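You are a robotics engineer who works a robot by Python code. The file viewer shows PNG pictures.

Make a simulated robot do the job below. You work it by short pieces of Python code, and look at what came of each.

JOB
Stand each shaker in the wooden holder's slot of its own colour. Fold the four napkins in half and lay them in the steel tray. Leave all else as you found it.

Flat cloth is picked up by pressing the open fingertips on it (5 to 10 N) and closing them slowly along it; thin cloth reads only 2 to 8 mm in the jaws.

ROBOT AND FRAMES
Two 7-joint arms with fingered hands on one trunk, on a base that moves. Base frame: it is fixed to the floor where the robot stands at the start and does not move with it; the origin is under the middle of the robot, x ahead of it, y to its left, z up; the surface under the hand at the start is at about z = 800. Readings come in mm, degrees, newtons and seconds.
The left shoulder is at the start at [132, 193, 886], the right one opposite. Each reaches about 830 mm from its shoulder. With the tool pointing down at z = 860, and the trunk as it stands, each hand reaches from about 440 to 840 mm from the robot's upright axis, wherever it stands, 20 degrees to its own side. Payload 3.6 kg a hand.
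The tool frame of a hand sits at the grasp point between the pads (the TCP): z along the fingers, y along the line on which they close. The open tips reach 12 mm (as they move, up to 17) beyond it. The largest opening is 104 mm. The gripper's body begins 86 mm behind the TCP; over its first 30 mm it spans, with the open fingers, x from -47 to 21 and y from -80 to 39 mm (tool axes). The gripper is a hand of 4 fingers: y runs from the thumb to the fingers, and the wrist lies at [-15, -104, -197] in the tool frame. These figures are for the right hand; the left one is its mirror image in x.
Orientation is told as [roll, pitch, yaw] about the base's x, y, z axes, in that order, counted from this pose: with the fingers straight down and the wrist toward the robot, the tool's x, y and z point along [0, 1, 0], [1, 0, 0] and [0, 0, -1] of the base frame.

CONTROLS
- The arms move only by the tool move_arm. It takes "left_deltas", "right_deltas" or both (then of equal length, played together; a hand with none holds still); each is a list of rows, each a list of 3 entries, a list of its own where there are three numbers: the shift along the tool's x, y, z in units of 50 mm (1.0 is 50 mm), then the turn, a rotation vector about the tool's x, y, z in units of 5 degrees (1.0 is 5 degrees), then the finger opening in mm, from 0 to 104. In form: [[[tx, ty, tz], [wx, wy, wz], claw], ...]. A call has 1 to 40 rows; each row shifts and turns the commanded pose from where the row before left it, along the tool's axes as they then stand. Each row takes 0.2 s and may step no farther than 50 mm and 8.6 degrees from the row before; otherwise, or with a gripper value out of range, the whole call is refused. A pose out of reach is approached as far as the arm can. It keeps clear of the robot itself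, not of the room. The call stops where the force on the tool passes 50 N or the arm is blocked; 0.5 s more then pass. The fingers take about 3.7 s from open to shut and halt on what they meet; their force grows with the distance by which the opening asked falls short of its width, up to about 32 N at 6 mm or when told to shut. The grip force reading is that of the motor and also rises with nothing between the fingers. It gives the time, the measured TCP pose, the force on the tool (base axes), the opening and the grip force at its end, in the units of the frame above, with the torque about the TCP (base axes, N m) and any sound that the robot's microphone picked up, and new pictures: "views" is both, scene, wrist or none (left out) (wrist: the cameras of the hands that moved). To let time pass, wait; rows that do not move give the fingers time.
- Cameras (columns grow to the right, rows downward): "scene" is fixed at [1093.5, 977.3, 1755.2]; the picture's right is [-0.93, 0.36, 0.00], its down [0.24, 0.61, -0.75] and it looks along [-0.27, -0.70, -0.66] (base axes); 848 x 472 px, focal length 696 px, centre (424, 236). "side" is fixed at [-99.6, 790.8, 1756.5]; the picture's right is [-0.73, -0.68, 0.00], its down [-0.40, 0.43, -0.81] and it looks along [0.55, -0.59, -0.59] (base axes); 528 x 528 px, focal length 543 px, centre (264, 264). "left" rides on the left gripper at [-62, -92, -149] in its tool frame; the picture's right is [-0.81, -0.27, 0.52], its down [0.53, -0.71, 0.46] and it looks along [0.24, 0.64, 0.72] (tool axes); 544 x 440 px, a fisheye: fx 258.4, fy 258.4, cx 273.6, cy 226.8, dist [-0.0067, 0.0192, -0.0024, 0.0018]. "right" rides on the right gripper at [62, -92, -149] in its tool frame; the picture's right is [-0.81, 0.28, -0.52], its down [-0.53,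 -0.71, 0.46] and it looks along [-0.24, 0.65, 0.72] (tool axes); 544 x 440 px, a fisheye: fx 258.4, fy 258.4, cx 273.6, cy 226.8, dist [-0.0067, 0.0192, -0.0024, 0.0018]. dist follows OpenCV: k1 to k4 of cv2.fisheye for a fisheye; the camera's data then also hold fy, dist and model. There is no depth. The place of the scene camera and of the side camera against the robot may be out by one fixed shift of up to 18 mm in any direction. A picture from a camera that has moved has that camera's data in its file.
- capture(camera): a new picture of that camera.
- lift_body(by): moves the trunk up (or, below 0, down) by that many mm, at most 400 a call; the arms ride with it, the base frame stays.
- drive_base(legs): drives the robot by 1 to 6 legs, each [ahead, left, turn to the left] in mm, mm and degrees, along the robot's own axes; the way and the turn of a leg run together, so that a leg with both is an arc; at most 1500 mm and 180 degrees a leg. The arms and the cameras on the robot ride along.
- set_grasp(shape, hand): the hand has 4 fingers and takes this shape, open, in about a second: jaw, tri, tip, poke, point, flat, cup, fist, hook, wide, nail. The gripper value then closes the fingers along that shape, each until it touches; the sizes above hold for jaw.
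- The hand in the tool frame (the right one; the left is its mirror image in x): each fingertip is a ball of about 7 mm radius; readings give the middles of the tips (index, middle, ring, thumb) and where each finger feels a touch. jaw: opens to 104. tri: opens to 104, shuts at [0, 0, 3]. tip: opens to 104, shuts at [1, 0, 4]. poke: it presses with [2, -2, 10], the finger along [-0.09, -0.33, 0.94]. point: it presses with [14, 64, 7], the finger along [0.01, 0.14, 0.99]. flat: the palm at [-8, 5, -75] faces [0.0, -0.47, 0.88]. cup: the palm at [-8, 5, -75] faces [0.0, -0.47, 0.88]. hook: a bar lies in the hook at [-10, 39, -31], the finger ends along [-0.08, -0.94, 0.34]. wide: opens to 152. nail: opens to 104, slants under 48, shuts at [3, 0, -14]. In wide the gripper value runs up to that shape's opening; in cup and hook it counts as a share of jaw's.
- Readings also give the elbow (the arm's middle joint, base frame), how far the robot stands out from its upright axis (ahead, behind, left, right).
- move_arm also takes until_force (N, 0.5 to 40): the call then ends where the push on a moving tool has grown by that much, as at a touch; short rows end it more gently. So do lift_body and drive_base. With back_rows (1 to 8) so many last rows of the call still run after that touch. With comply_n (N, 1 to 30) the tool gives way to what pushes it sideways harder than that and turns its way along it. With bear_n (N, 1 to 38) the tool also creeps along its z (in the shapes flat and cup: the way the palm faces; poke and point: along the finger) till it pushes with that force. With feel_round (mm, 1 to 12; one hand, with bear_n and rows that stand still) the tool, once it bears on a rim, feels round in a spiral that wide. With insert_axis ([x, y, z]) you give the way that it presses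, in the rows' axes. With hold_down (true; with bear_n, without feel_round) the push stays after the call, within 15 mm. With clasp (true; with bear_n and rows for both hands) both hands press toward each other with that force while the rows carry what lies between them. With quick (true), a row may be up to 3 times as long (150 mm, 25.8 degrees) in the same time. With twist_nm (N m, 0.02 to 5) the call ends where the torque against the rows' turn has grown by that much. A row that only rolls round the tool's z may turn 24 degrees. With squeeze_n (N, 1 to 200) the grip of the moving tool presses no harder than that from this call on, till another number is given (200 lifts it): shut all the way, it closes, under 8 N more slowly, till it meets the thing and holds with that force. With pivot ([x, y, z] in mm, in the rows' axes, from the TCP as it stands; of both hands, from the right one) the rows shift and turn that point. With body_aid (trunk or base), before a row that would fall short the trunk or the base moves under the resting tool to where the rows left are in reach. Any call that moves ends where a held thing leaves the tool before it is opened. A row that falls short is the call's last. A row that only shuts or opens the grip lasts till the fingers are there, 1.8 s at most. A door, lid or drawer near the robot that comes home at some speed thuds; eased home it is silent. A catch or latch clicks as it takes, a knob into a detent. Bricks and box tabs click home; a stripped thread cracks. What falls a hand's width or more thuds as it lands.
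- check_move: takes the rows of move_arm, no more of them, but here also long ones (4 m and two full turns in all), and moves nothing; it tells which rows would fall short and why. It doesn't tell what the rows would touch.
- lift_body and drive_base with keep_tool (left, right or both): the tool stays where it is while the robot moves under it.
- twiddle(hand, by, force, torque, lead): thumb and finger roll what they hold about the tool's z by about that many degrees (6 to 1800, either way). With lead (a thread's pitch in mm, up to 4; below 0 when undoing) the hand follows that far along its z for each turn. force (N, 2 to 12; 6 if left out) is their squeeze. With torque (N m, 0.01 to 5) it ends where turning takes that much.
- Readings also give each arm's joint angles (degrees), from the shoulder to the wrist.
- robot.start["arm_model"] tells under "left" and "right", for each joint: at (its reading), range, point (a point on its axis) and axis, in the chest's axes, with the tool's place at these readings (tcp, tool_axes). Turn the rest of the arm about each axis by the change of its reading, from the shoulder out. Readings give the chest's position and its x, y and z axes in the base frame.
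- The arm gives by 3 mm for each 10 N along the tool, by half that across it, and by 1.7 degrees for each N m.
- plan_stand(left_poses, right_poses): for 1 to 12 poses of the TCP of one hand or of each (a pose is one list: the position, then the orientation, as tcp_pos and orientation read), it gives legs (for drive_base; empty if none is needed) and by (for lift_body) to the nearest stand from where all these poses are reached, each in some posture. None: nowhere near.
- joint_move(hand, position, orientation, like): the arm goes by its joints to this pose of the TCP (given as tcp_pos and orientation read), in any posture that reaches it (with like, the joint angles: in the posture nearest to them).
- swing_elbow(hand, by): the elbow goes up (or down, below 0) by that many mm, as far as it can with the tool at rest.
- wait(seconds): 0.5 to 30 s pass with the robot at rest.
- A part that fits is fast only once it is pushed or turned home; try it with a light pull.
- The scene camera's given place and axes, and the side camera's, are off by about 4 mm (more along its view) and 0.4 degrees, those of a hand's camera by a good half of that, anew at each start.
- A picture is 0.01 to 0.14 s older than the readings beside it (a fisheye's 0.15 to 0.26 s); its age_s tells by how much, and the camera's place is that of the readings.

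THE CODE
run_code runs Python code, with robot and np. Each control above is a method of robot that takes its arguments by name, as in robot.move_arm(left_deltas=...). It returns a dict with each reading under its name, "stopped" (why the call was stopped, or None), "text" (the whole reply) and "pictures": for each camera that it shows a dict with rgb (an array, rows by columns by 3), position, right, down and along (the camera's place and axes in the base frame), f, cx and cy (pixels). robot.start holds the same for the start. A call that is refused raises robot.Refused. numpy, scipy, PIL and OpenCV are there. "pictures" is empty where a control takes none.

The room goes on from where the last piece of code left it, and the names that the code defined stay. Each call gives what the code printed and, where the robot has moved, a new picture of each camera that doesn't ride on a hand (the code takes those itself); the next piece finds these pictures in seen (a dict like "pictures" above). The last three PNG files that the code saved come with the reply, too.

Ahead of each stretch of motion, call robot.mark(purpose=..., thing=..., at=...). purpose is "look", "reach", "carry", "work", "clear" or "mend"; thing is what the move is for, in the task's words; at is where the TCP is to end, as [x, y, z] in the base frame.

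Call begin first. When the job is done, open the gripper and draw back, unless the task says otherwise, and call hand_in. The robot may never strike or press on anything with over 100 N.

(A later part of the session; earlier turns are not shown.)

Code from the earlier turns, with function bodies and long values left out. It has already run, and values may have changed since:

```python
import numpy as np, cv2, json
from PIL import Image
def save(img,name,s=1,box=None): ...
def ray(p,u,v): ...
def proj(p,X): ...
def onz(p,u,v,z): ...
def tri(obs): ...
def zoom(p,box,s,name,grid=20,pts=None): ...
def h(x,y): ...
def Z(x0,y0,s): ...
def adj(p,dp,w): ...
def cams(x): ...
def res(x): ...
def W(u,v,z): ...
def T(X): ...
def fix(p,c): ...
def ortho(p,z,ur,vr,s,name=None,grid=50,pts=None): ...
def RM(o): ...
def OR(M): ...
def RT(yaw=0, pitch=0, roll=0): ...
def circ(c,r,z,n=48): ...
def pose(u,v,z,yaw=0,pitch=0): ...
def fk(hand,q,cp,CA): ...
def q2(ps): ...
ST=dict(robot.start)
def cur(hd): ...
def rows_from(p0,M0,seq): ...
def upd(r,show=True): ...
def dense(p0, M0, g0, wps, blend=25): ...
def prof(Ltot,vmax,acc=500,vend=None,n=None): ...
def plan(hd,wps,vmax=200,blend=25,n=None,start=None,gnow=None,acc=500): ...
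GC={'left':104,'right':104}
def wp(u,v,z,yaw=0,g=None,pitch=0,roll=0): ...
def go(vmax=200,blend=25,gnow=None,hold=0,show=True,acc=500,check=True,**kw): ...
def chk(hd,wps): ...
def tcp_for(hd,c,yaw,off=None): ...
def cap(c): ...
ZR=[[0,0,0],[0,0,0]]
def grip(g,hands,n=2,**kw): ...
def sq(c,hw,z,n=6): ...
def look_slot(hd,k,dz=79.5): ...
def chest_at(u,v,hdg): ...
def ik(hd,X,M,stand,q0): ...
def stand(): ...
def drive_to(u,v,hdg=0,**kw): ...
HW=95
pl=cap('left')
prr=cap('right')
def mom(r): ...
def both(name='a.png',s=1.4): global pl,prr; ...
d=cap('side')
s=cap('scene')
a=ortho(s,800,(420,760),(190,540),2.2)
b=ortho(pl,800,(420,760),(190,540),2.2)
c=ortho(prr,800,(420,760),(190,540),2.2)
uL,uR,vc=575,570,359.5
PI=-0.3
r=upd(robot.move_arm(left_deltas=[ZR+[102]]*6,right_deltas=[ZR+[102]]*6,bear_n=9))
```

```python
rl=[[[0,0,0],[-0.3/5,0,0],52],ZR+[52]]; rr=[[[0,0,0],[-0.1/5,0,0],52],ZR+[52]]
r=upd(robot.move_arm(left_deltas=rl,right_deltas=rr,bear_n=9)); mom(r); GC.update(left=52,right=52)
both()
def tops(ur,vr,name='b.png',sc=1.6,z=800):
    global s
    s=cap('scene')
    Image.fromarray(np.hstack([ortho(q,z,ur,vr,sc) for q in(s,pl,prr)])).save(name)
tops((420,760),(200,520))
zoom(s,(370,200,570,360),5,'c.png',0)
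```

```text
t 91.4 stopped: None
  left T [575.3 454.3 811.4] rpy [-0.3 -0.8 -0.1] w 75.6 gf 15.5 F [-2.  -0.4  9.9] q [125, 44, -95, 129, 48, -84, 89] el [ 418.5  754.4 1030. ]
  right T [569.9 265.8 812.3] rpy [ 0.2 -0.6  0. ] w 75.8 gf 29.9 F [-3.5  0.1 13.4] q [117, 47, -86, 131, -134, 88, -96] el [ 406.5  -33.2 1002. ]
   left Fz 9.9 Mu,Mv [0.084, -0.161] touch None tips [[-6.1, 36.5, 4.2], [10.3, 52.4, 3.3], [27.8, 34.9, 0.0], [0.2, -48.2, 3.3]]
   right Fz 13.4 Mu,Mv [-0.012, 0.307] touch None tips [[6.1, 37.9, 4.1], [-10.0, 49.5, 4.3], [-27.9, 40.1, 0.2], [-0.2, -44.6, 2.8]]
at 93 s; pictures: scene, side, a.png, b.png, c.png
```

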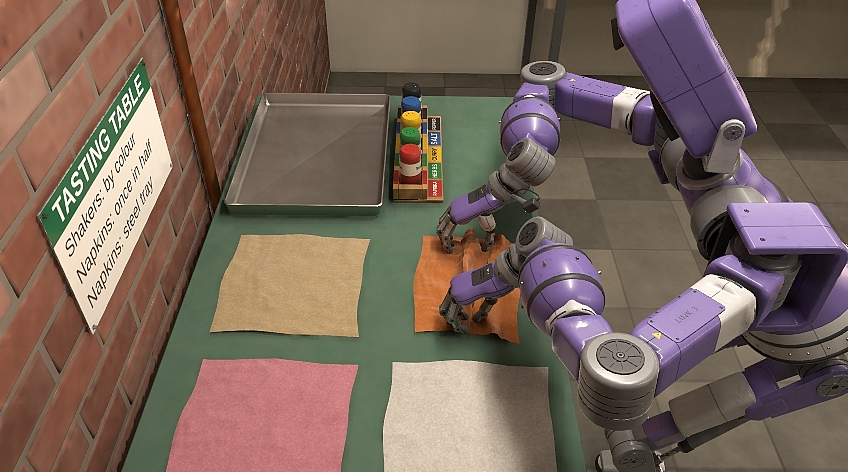

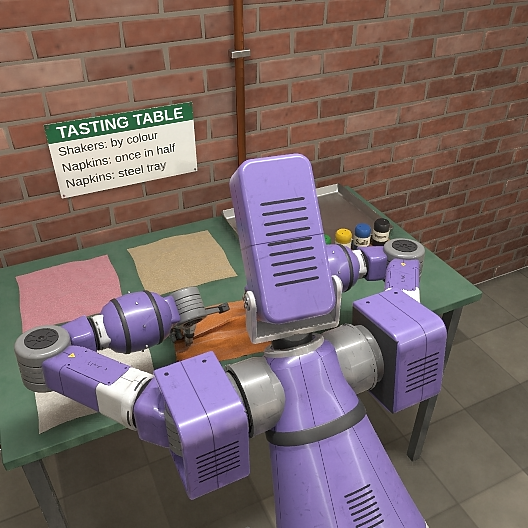

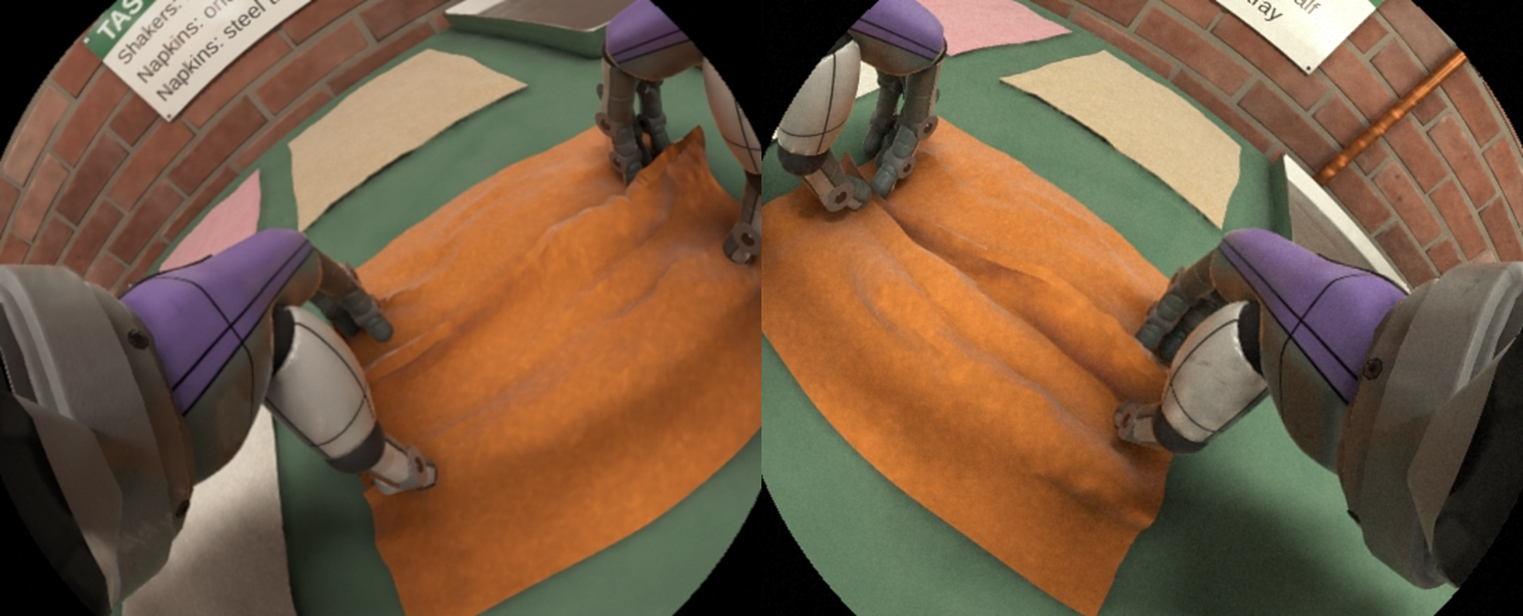

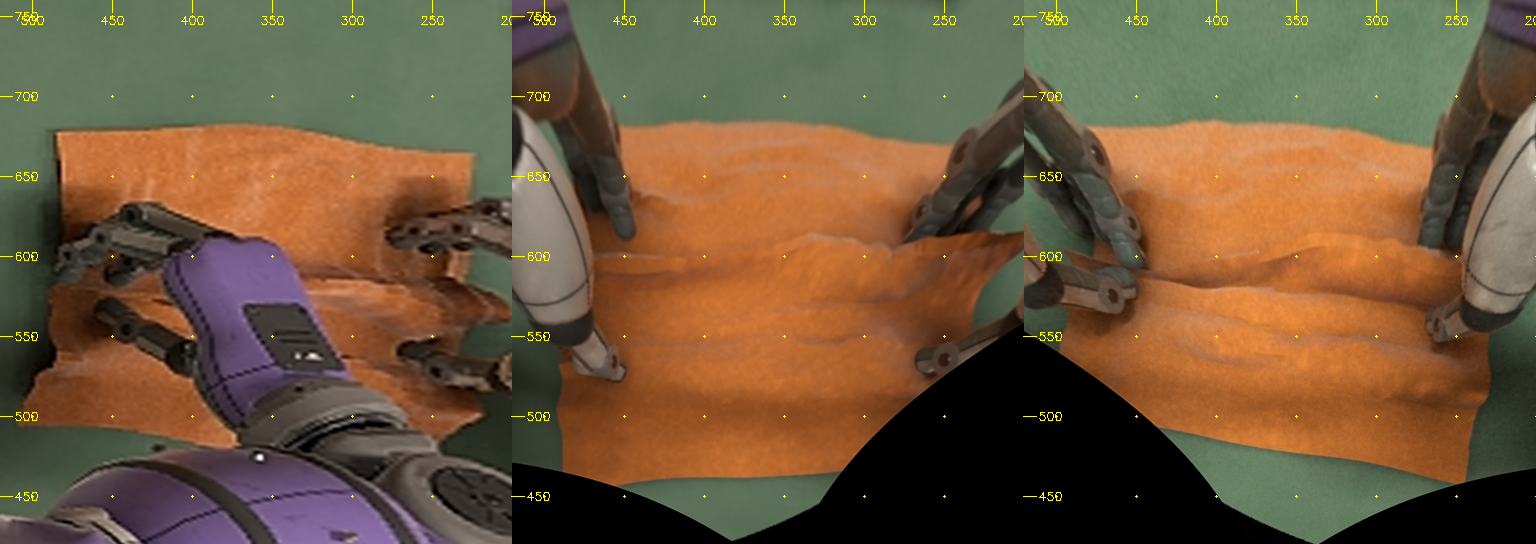

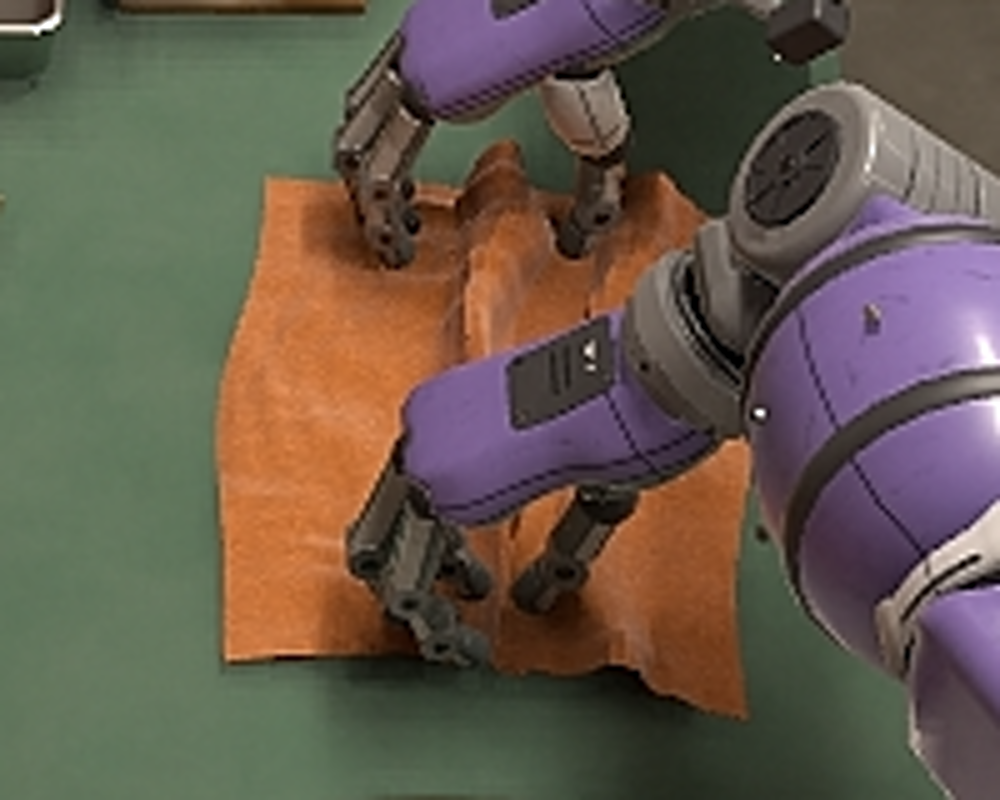

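```python
r=upd(robot.wait(seconds=0.5)); mom(r)
both()
tops((420,760),(200,520))
zoom(s,(370,200,570,360),5,'c.png',0)
```

```text
t 93.5 stopped: None
  left T [578.  454.6 811.2] rpy [-0.3 -1.1 -0.1] w 18.4 gf 0.7 F [ 4.  -0.2  9.4] q [125, 44, -95, 129, 48, -84, 89] el [ 418.5  754.4 1030. ]
  right T [572.2 265.3 812.7] rpy [ 0.2 -0.5 -0.2] w 55.3 gf 0.1 F [ 2.8  0.5 11.9] q [117, 47, -86, 131, -134, 88, -96] el [ 406.5  -33.2 1002. ]
   left Fz 9.4 Mu,Mv [0.053, -0.054] touch None tips [[-6.2, 6.5, 2.8], [10.4, 18.9, 3.1], [28.3, 6.9, -0.1], [-0.2, -16.2, 2.1]]
   right Fz 11.9 Mu,Mv [-0.067, 0.199] touch None tips [[6.2, 32.9, 3.6], [-10.6, 32.2, 4.3], [-27.6, 33.3, 0.0], [-0.3, -36.8, 3.8]]
at 93 s; pictures: scene, side, a.png, b.png, c.png
```

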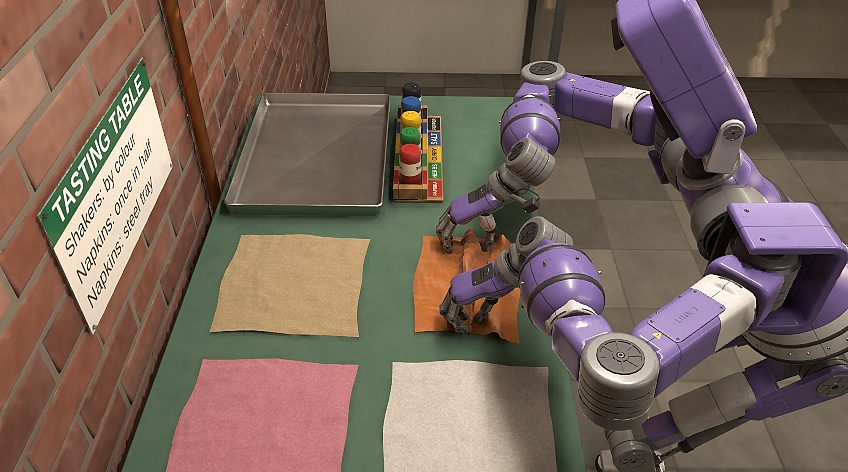

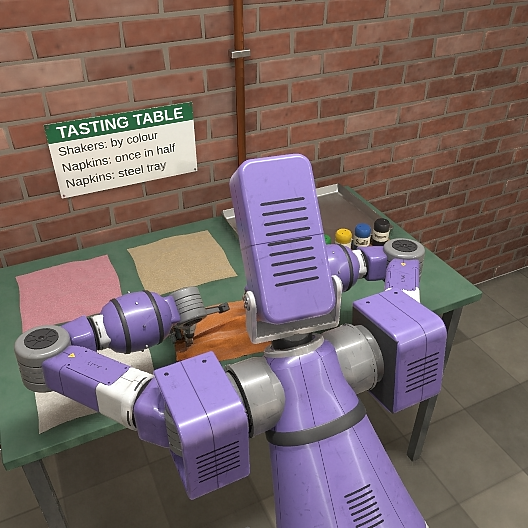

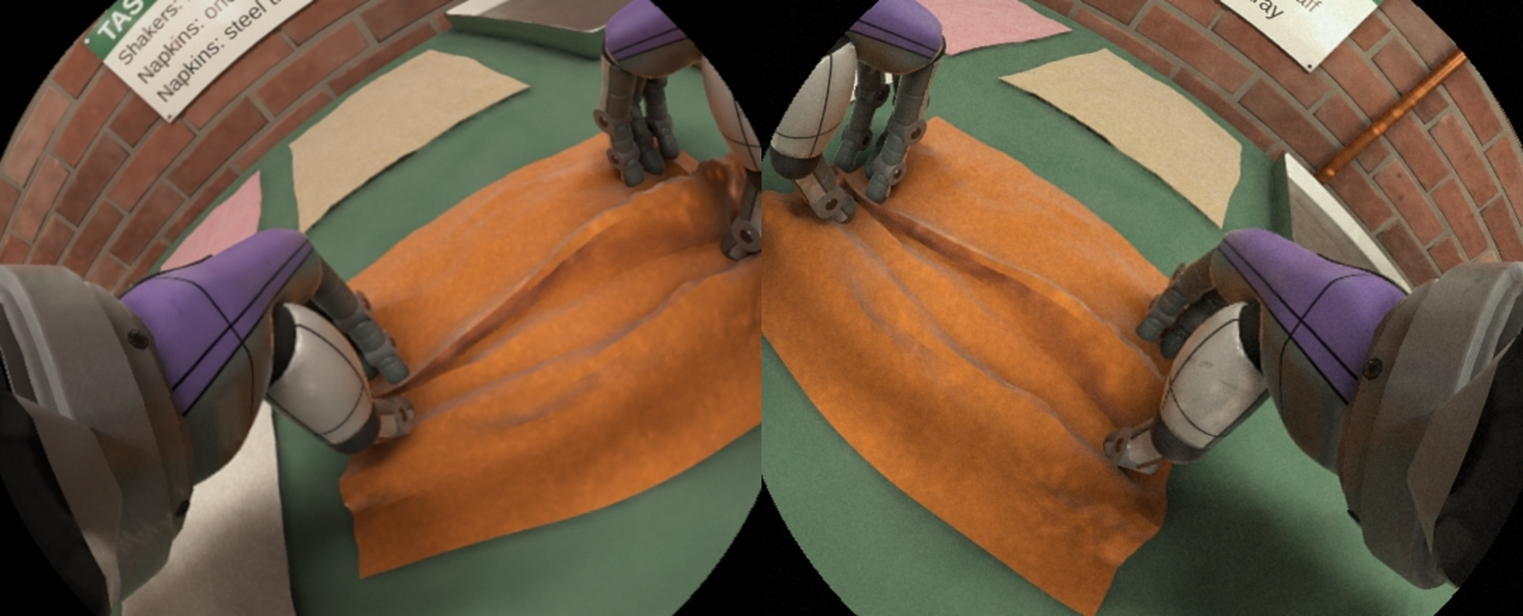

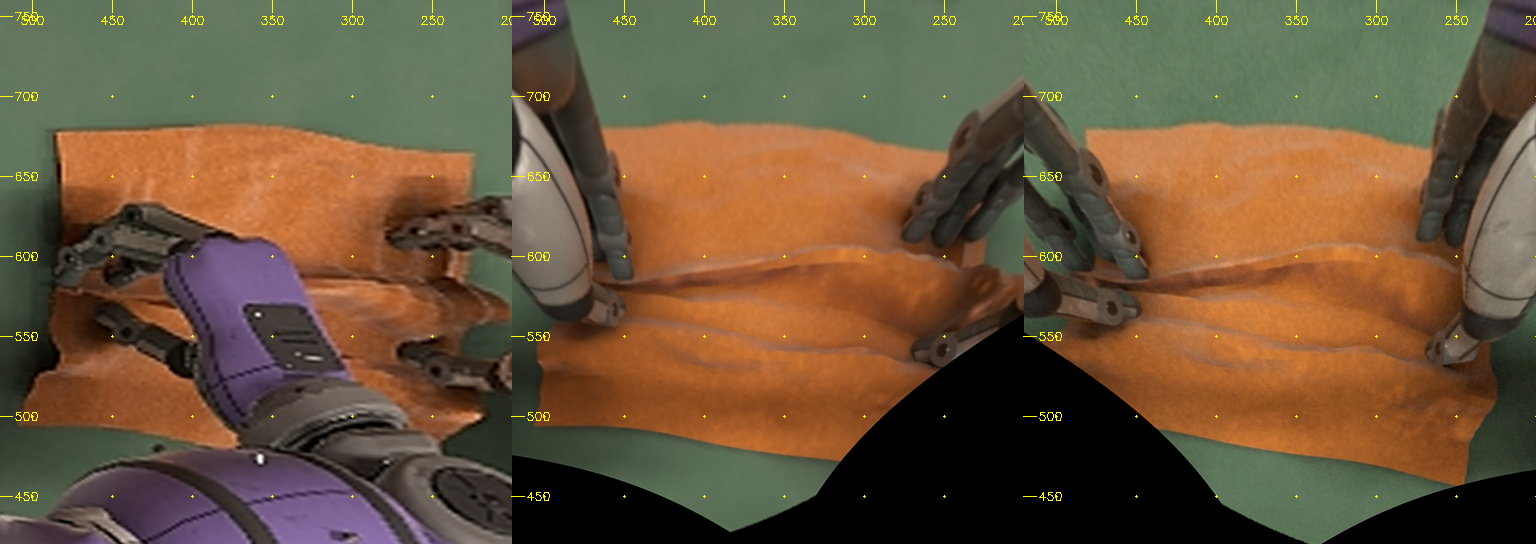

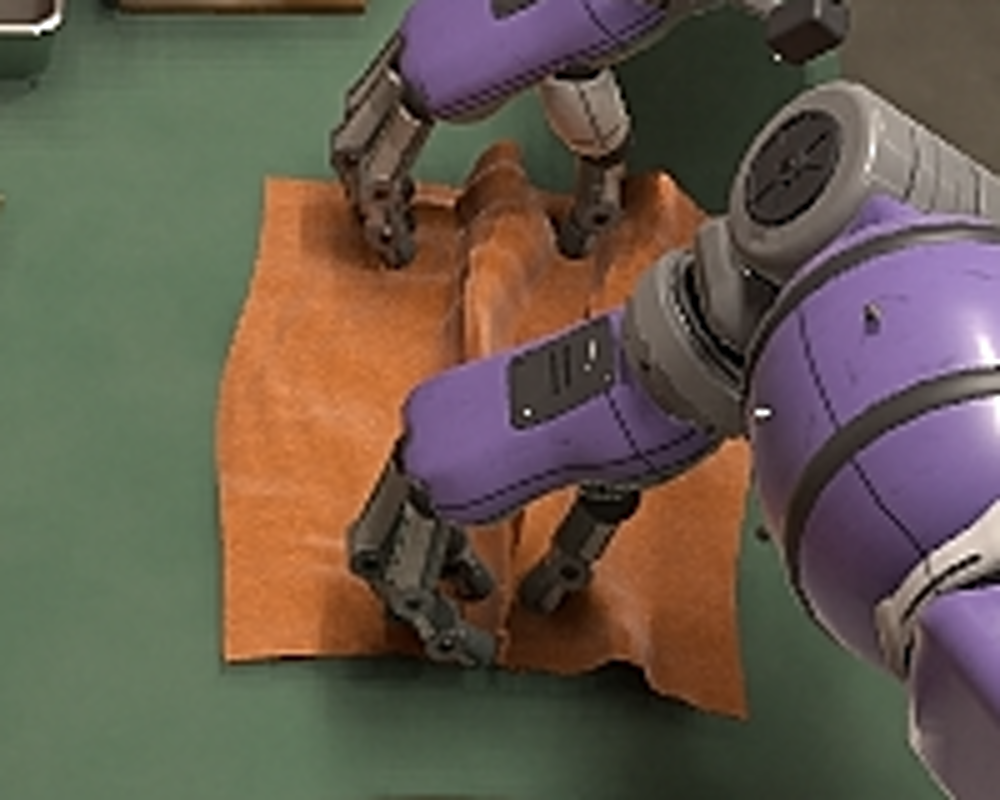

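```python
rows=[ZR+[0]]*6
r=upd(robot.move_arm(left_deltas=rows,right_deltas=rows,bear_n=8)); mom(r); GC.update(left=0,right=0)
r=upd(robot.wait(seconds=0.5)); mom(r)
both()
tops((420,760),(200,520))
zoom(s,(370,200,570,360),5,'c.png',0)
```

```text
t 99.8 stopped: None
  left T [576.8 454.8 812.3] rpy [-0.4 -0.8  0. ] w 0.0 gf 30.1 F [2.2 0.6 7.7] q [125, 44, -95, 129, 48, -84, 89] el [ 418.2  755.3 1030. ]
  right T [569.9 265.4 812.7] rpy [ 0.1 -0.3  0. ] w 51.9 gf 0.1 F [-2.2 -0.3  8.2] q [117, 47, -86, 131, -133, 88, -96] el [ 406.5  -33.2 1002. ]
   left Fz 7.7 Mu,Mv [-0.007, 0.019] touch None tips [[-7.6, 4.9, 5.1], [9.6, 4.3, 3.2], [28.4, 1.2, -0.1], [-0.2, -7.1, 0.9]]
   right Fz 8.2 Mu,Mv [-0.037, 0.233] touch None tips [[6.2, 32.9, 3.6], [-11.2, 33.9, 3.8], [-27.6, 33.3, 0.0], [-0.1, -33.4, 3.4]]
t 100.4 stopped: None
  left T [576.8 454.8 812.3] rpy [-0.4 -0.8  0. ] w 0.0 gf 30.3 F [2.3 0.6 7.6] q [125, 44, -95, 129, 48, -84, 89] el [ 418.2  755.3 1030. ]
  right T [570.1 265.5 812.6] rpy [ 0.1 -0.2  0. ] w 52.1 gf 0.0 F [-2.7 -0.3  7.9] q [117, 47, -86, 131, -133, 88, -96] el [ 406.5  -33.2 1002. ]
   left Fz 7.6 Mu,Mv [0.019, 0.007] touch None tips [[-7.6, 4.9, 5.1], [9.6, 4.3, 3.2], [28.4, 1.2, -0.1], [-0.2, -7.1, 0.9]]
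   right Fz 7.9 Mu,Mv [-0.08, 0.151] touch None tips [[6.2, 32.9, 3.6], [-11.2, 33.9, 3.8], [-27.6, 33.3, 0.0], [-0.1, -33.4, 3.4]]
at 100 s; pictures: scene, side, a.png, b.png, c.png
```

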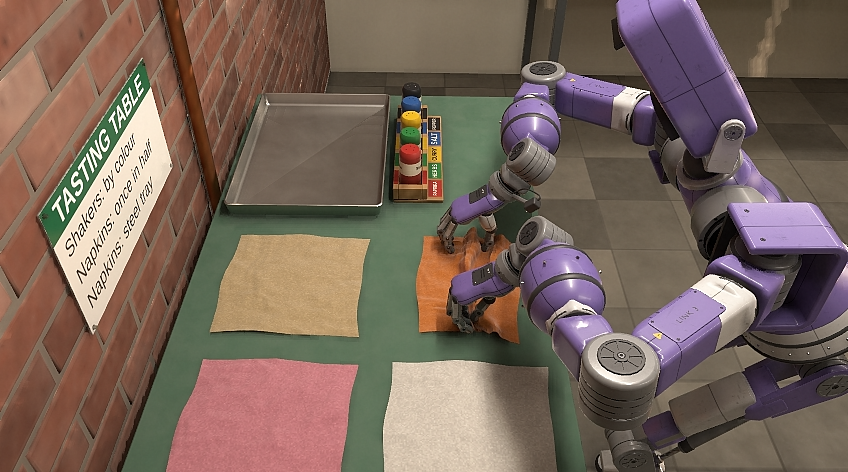

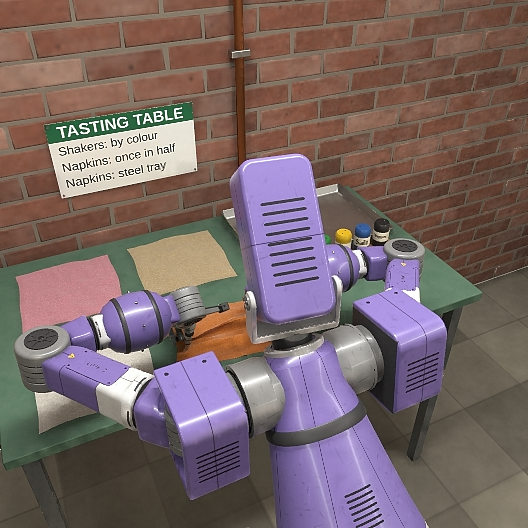

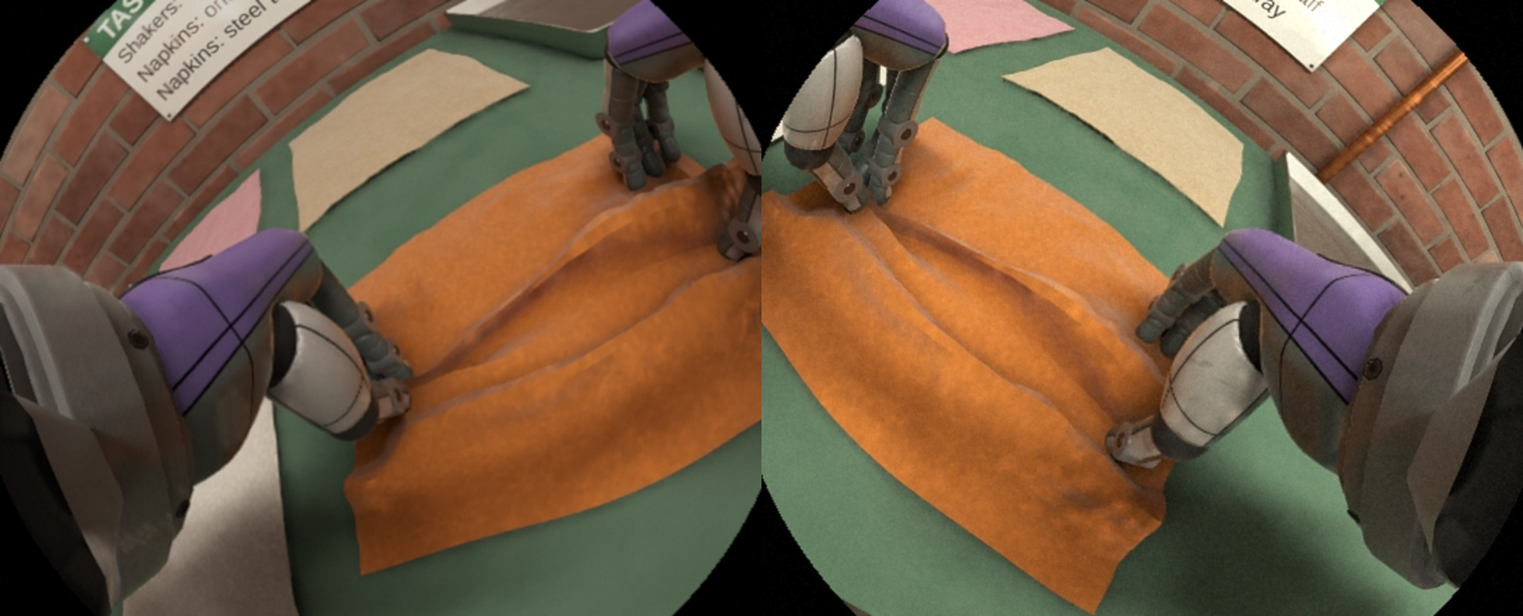

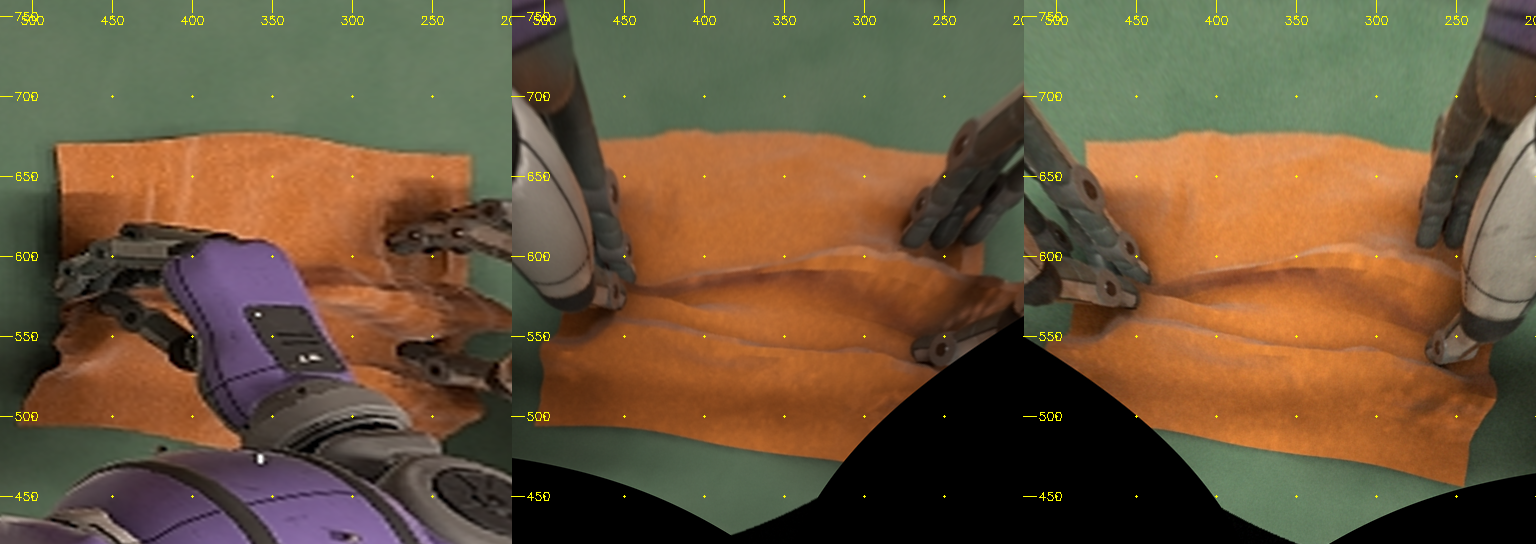

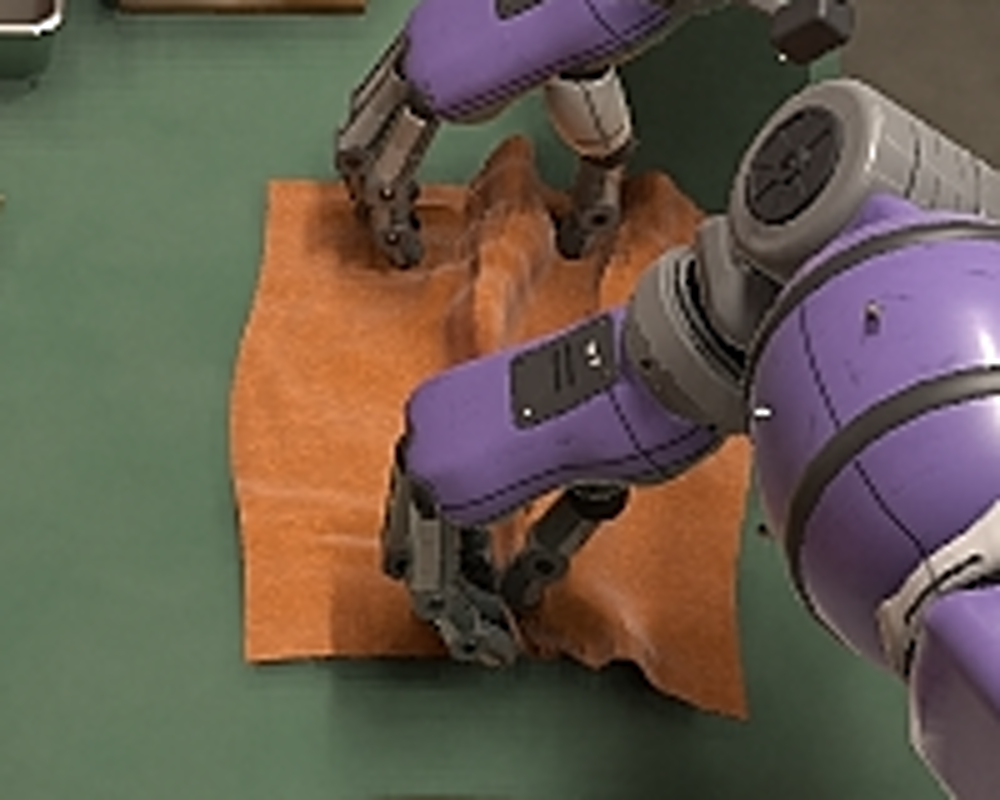

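```python
rows=[ZR+[0]]*6
r=upd(robot.move_arm(right_deltas=rows,bear_n=7,squeeze_n=200)); mom(r)
both()
tops((420,760),(200,520))
zoom(s,(370,200,570,360),5,'c.png',0)
```

```text
t 101.7 stopped: None
  left T [576.8 454.8 812.3] rpy [-0.4 -0.8  0. ] w 0.0 gf 30.1 F [2.4 0.8 7.8] q [125, 44, -95, 129, 48, -84, 89] el [ 418.2  755.3 1030. ]
  right T [570.  265.4 812.3] rpy [ 0.1 -0.6 -0.1] w 52.4 gf 0.1 F [-1.3 -0.2  6.6] q [117, 47, -86, 131, -134, 88, -96] el [ 406.5  -33.2 1002. ]
   left Fz 7.8 Mu,Mv [0.004, 0.045] touch None tips [[-7.6, 4.9, 5.1], [9.6, 4.3, 3.2], [28.4, 1.2, -0.1], [-0.2, -7.1, 0.9]]
   right Fz 6.6 Mu,Mv [-0.056, -0.022] touch None tips [[6.2, 32.9, 3.6], [-11.2, 33.9, 3.8], [-27.6, 33.3, 0.0], [0.2, -33.9, 2.5]]
at 102 s; pictures: scene, side, a.png, b.png, c.png
```

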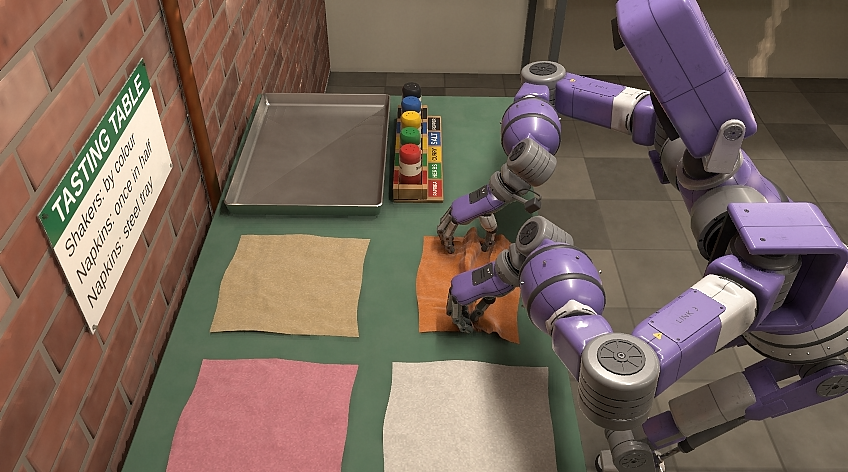

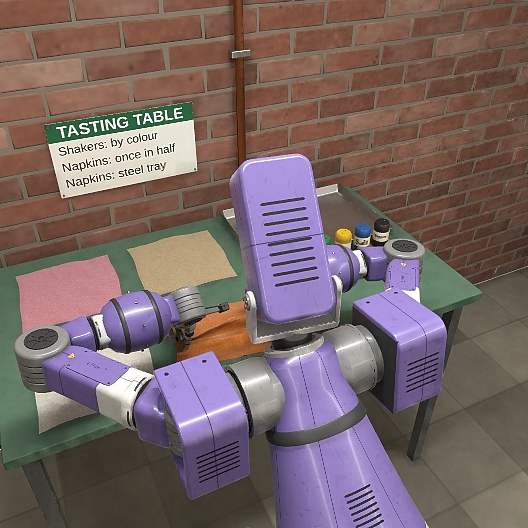

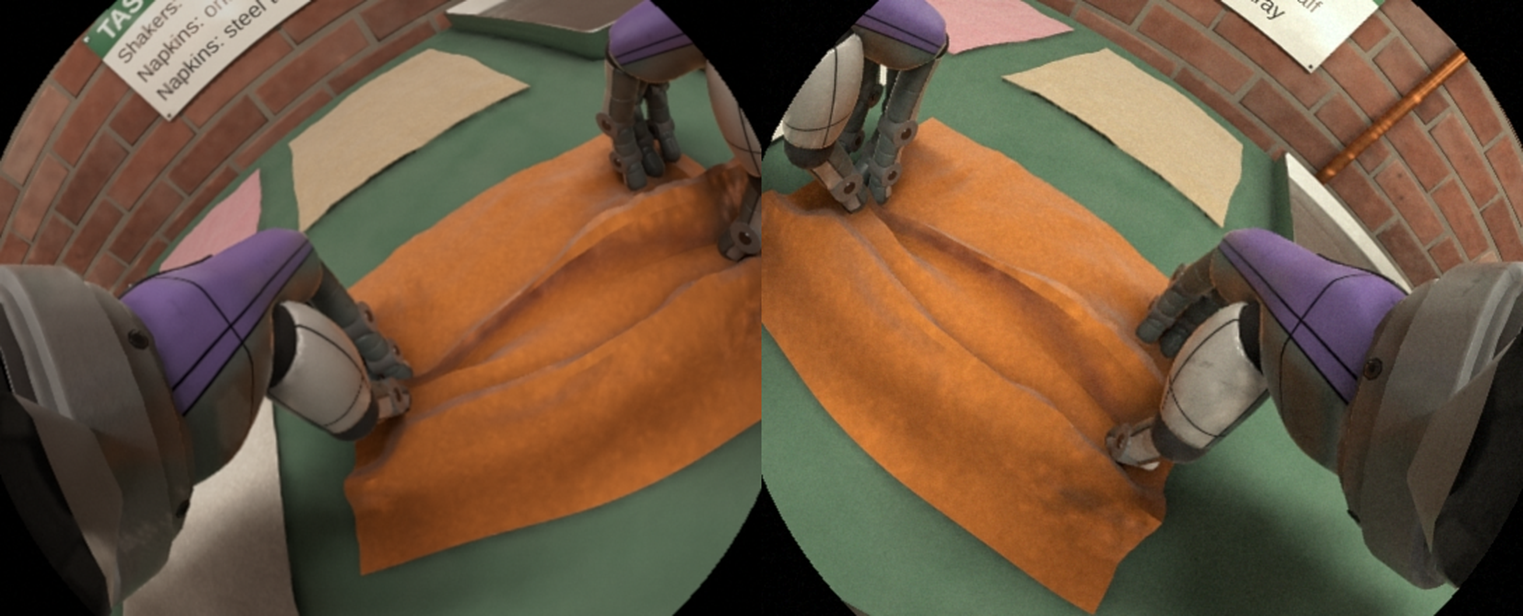

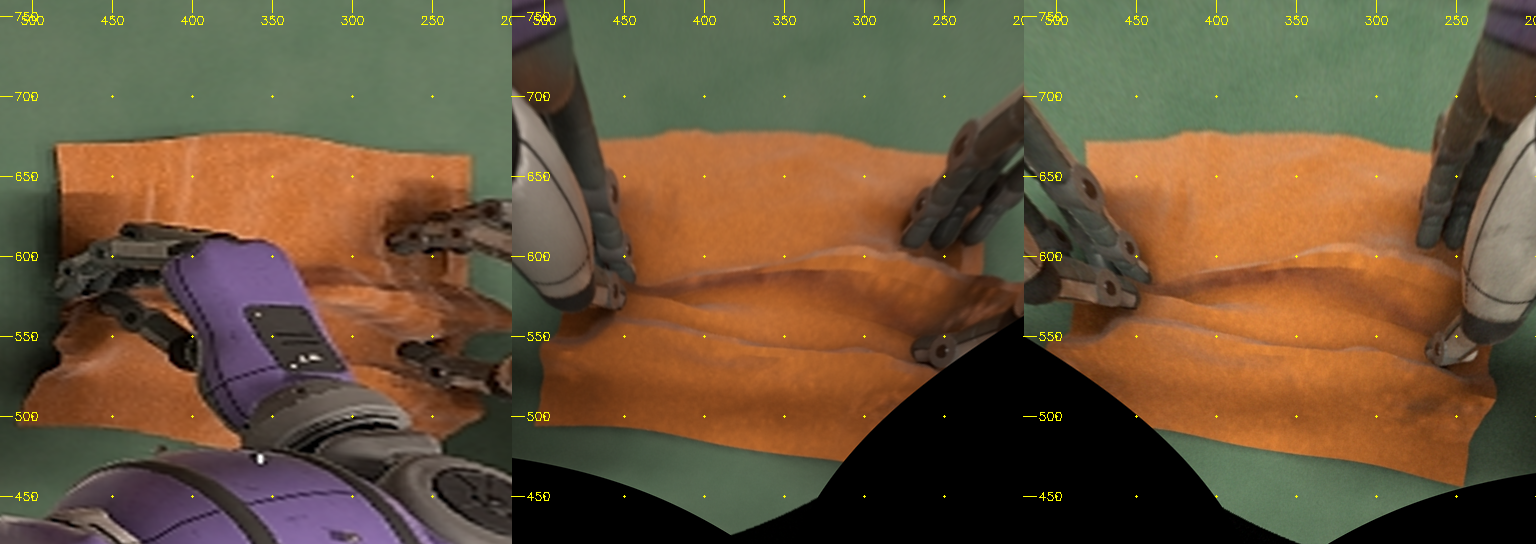

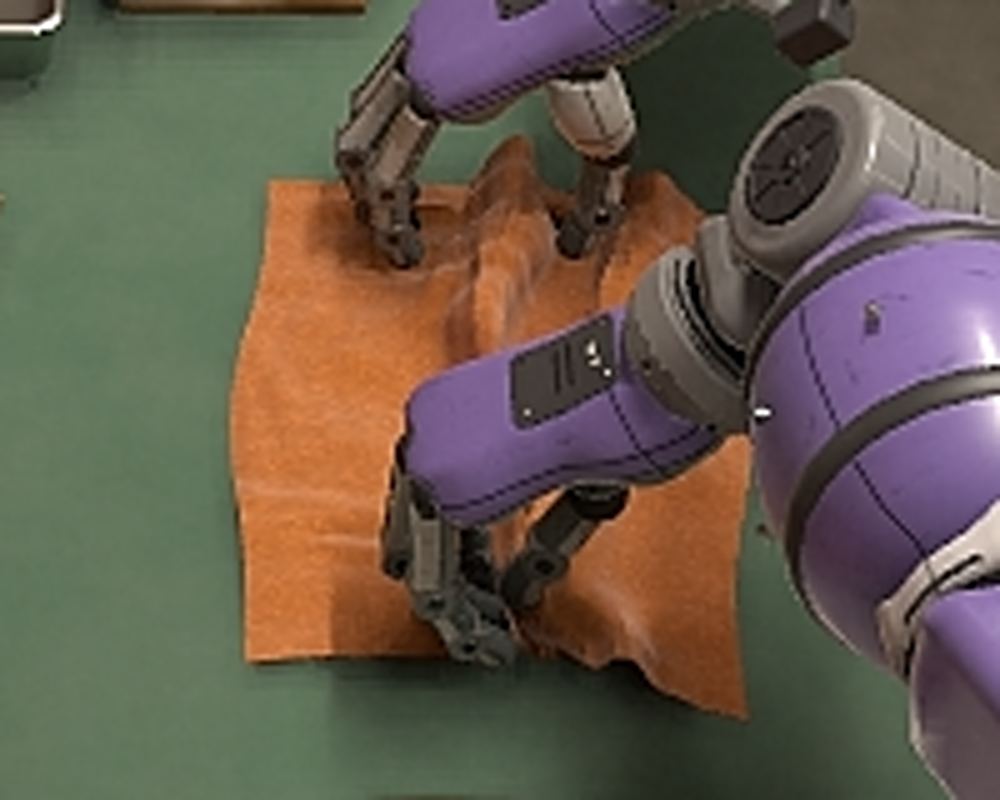

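```python
rows=[ZR+[58]]*1+[ZR+[0]]*6
r=upd(robot.move_arm(right_deltas=rows,bear_n=7)); mom(r); print(r['text'])
both()
tops((420,760),(200,520))
zoom(s,(370,200,570,360),5,'c.png',0)
```

```text
t 106.0 stopped: None
  left T [576.9 454.8 812.3] rpy [-0.4 -0.8  0. ] w 0.0 gf 30.0 F [2.4 0.5 7.6] q [125, 44, -95, 129, 48, -84, 89] el [ 418.2  755.3 1030. ]
  right T [570.7 265.5 812.6] rpy [ 0.2 -0.7  0. ] w 0.0 gf 32.0 F [-1.3 -0.3  9.5] q [117, 47, -86, 131, -134, 88, -96] el [ 405.6  -33.6 1001. ]
   left Fz 7.6 Mu,Mv [0.019, 0.007] touch None tips [[-7.6, 4.9, 5.1], [9.6, 4.3, 3.2], [28.4, 1.2, -0.1], [-0.2, -7.1, 0.9]]
   right Fz 9.5 Mu,Mv [-0.002, -0.022] touch None tips [[7.1, 5.5, 3.7], [-11.3, -1.1, 1.3], [-27.7, 0.0, 0.3], [2.0, -4.0, -1.0]]
time: 106.0
left_tcp_pos: [702.3, 215.4, 812.3]
left_orientation: [-0.4, -0.8, -21.2]
left_contact_force: [2.4, -0.4, 7.6]
left_mean force: [2.11, -0.03, 7.98]
left_moment: [0.02, 0.0, 0.05]
left_width: 0.0
left_gripper_force: 30.0
left_shape: jaw
left_fingertips: [[-7.6, 4.9, 5.1], [9.6, 4.3, 3.2], [28.4, 1.2, -0.1], [-0.2, -7.1, 0.9]]
left_joint angles: [125.0, 43.6, -95.0, 129.0, 48.1, -83.7, 88.9]
left_elbow: [663.0, 553.0, 1030.0]
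right_tcp_pos: [628.1, 41.1, 812.6]
right_orientation: [0.2, -0.7, -21.2]
right_contact_force: [-1.3, 0.2, 9.5]
right_mean force: [0.22, -0.19, 7.14]
right_moment: [-0.01, -0.02, 0.02]
right_width: 0.0
right_gripper_force: 32.0
right_shape: jaw
right_fingertips: [[7.1, 5.5, 3.7], [-11.3, -1.1, 1.3], [-27.7, 0.0, 0.3], [2.0, -4.0, -1.0]]
right_joint angles: [116.9, 47.2, -86.0, 131.3, -133.8, 87.8, -95.8]
right_elbow: [366.0, -178.0, 1001.0]
right joints allow a turn about the tool's z of: [290.0, -50.0]
trunk travel left (down, up): [-264.0, 272.0]
robot x, y, heading: [206.3, 313.0, -20.7]
stands out: [540.0, 290.0, 450.0, 460.0]
chest position: [278.7, 285.5, 1048.2]
chest axes: [[0.7555, -0.2896, -0.5876], [0.3579, 0.9338, 0.0], [0.5487, -0.2103, 0.8091]]
at 106 s; pictures: scene, side, a.png, b.png, c.png
```

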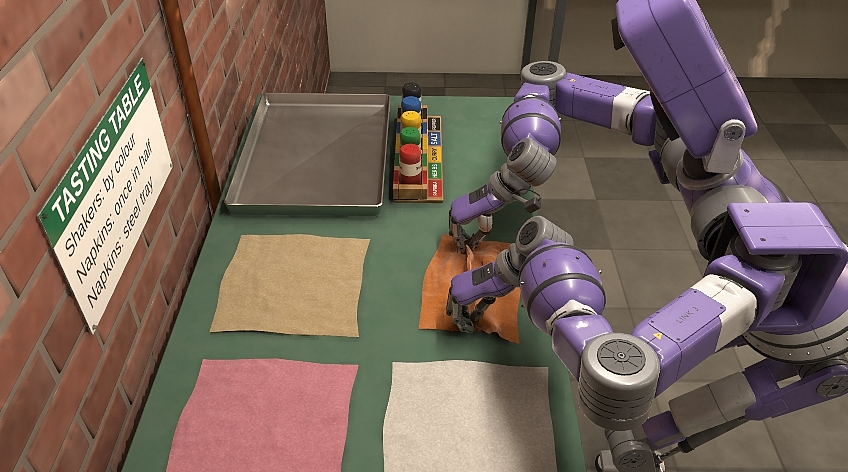

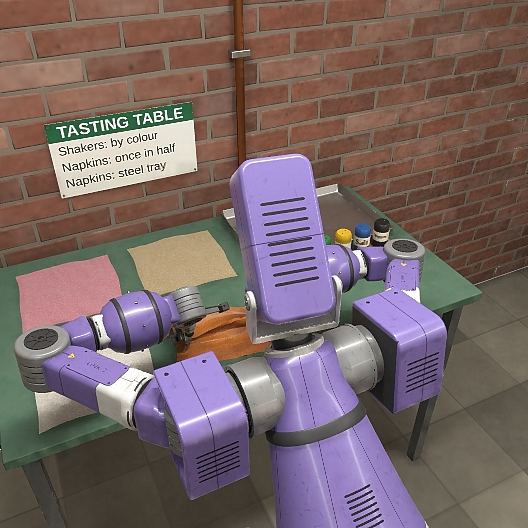

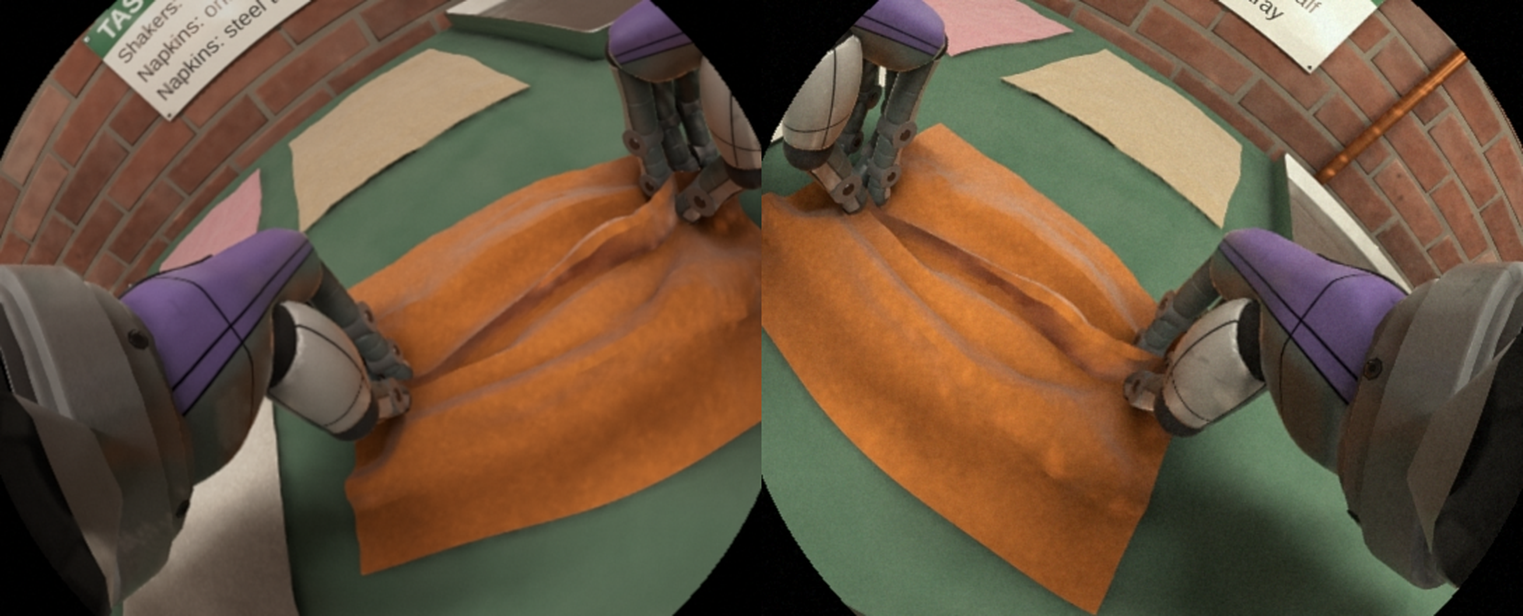

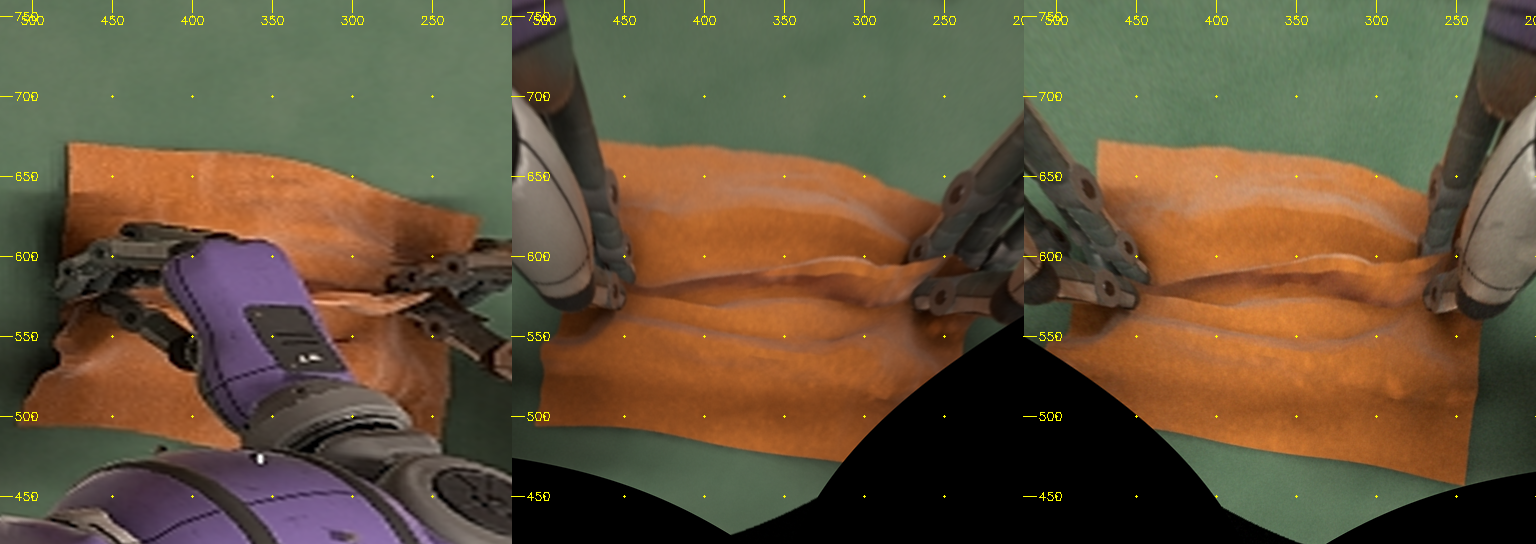

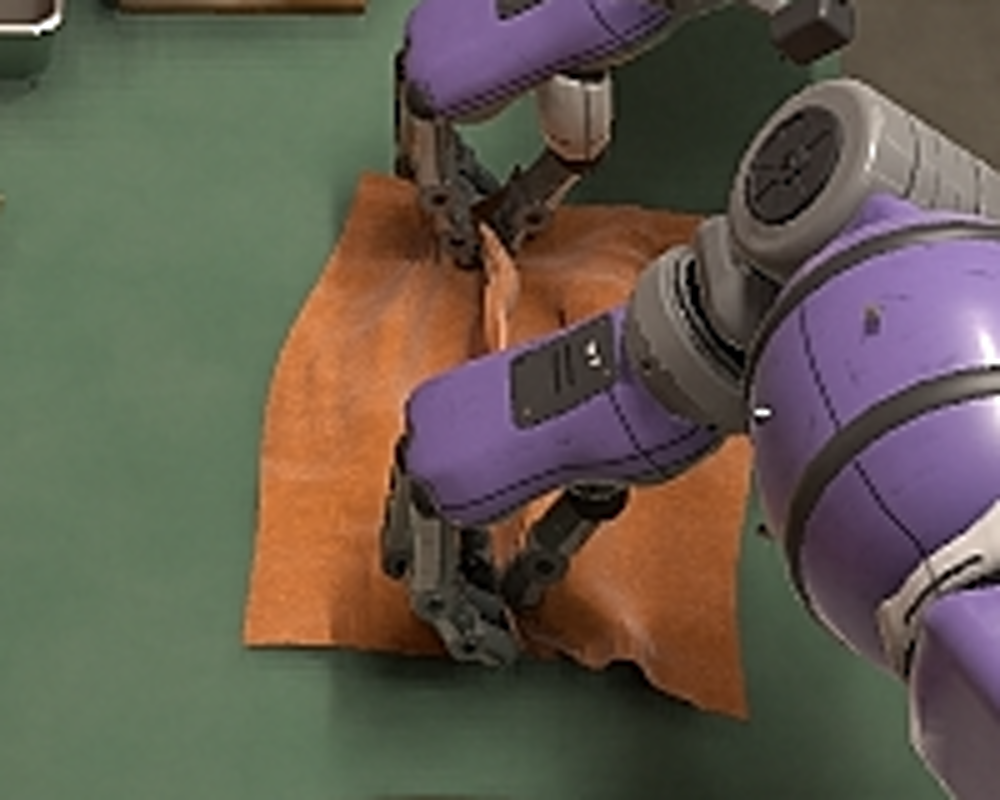

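```python
GC.update(left=0,right=0)
robot.mark(purpose='work',thing='orange napkin',at=[float(a) for a in W(577,455,960)])
cl=T(ST['left_tcp_pos']);cr=T(ST['right_tcp_pos'])
r=go(left=[wp(cl[0],cl[1],870,0,0)],right=[wp(cr[0],cr[1],870,0,0)],vmax=60); mom(r)
both()
s=cap('scene');zoom(s,(370,180,570,360),5,'c.png',0)
```

```text
t 107.9 stopped: None
  left T [575.4 454.4 865.6] rpy [ 0.3  0.1 -0.1] w 0.0 gf 30.0 F [ 0.  -0.1  0.1] q [130, 43, -89, 129, 58, -88, 85] el [ 418.9  753.5 1055. ]
  right T [570.5 265.  865.9] rpy [ 0.1  0.2 -0.1] w 0.0 gf 31.9 F [-0.3  0.2  0. ] q [123, 47, -81, 131, -124, 92, -98] el [ 410.3  -31.8 1028. ]
   left Fz 0.1 Mu,Mv [0.011, 0.026] touch None tips [[-7.6, 4.9, 5.1], [9.6, 4.3, 3.2], [28.0, 0.9, 0.0], [-0.2, -7.1, 0.9]]
   right Fz 0.0 Mu,Mv [-0.041, -0.005] touch None tips [[6.5, 7.5, 5.2], [-10.9, -1.9, 4.3], [-27.7, 0.0, 0.3], [2.0, -3.9, 0.2]]
at 108 s; pictures: scene, side, a.png, c.png
```

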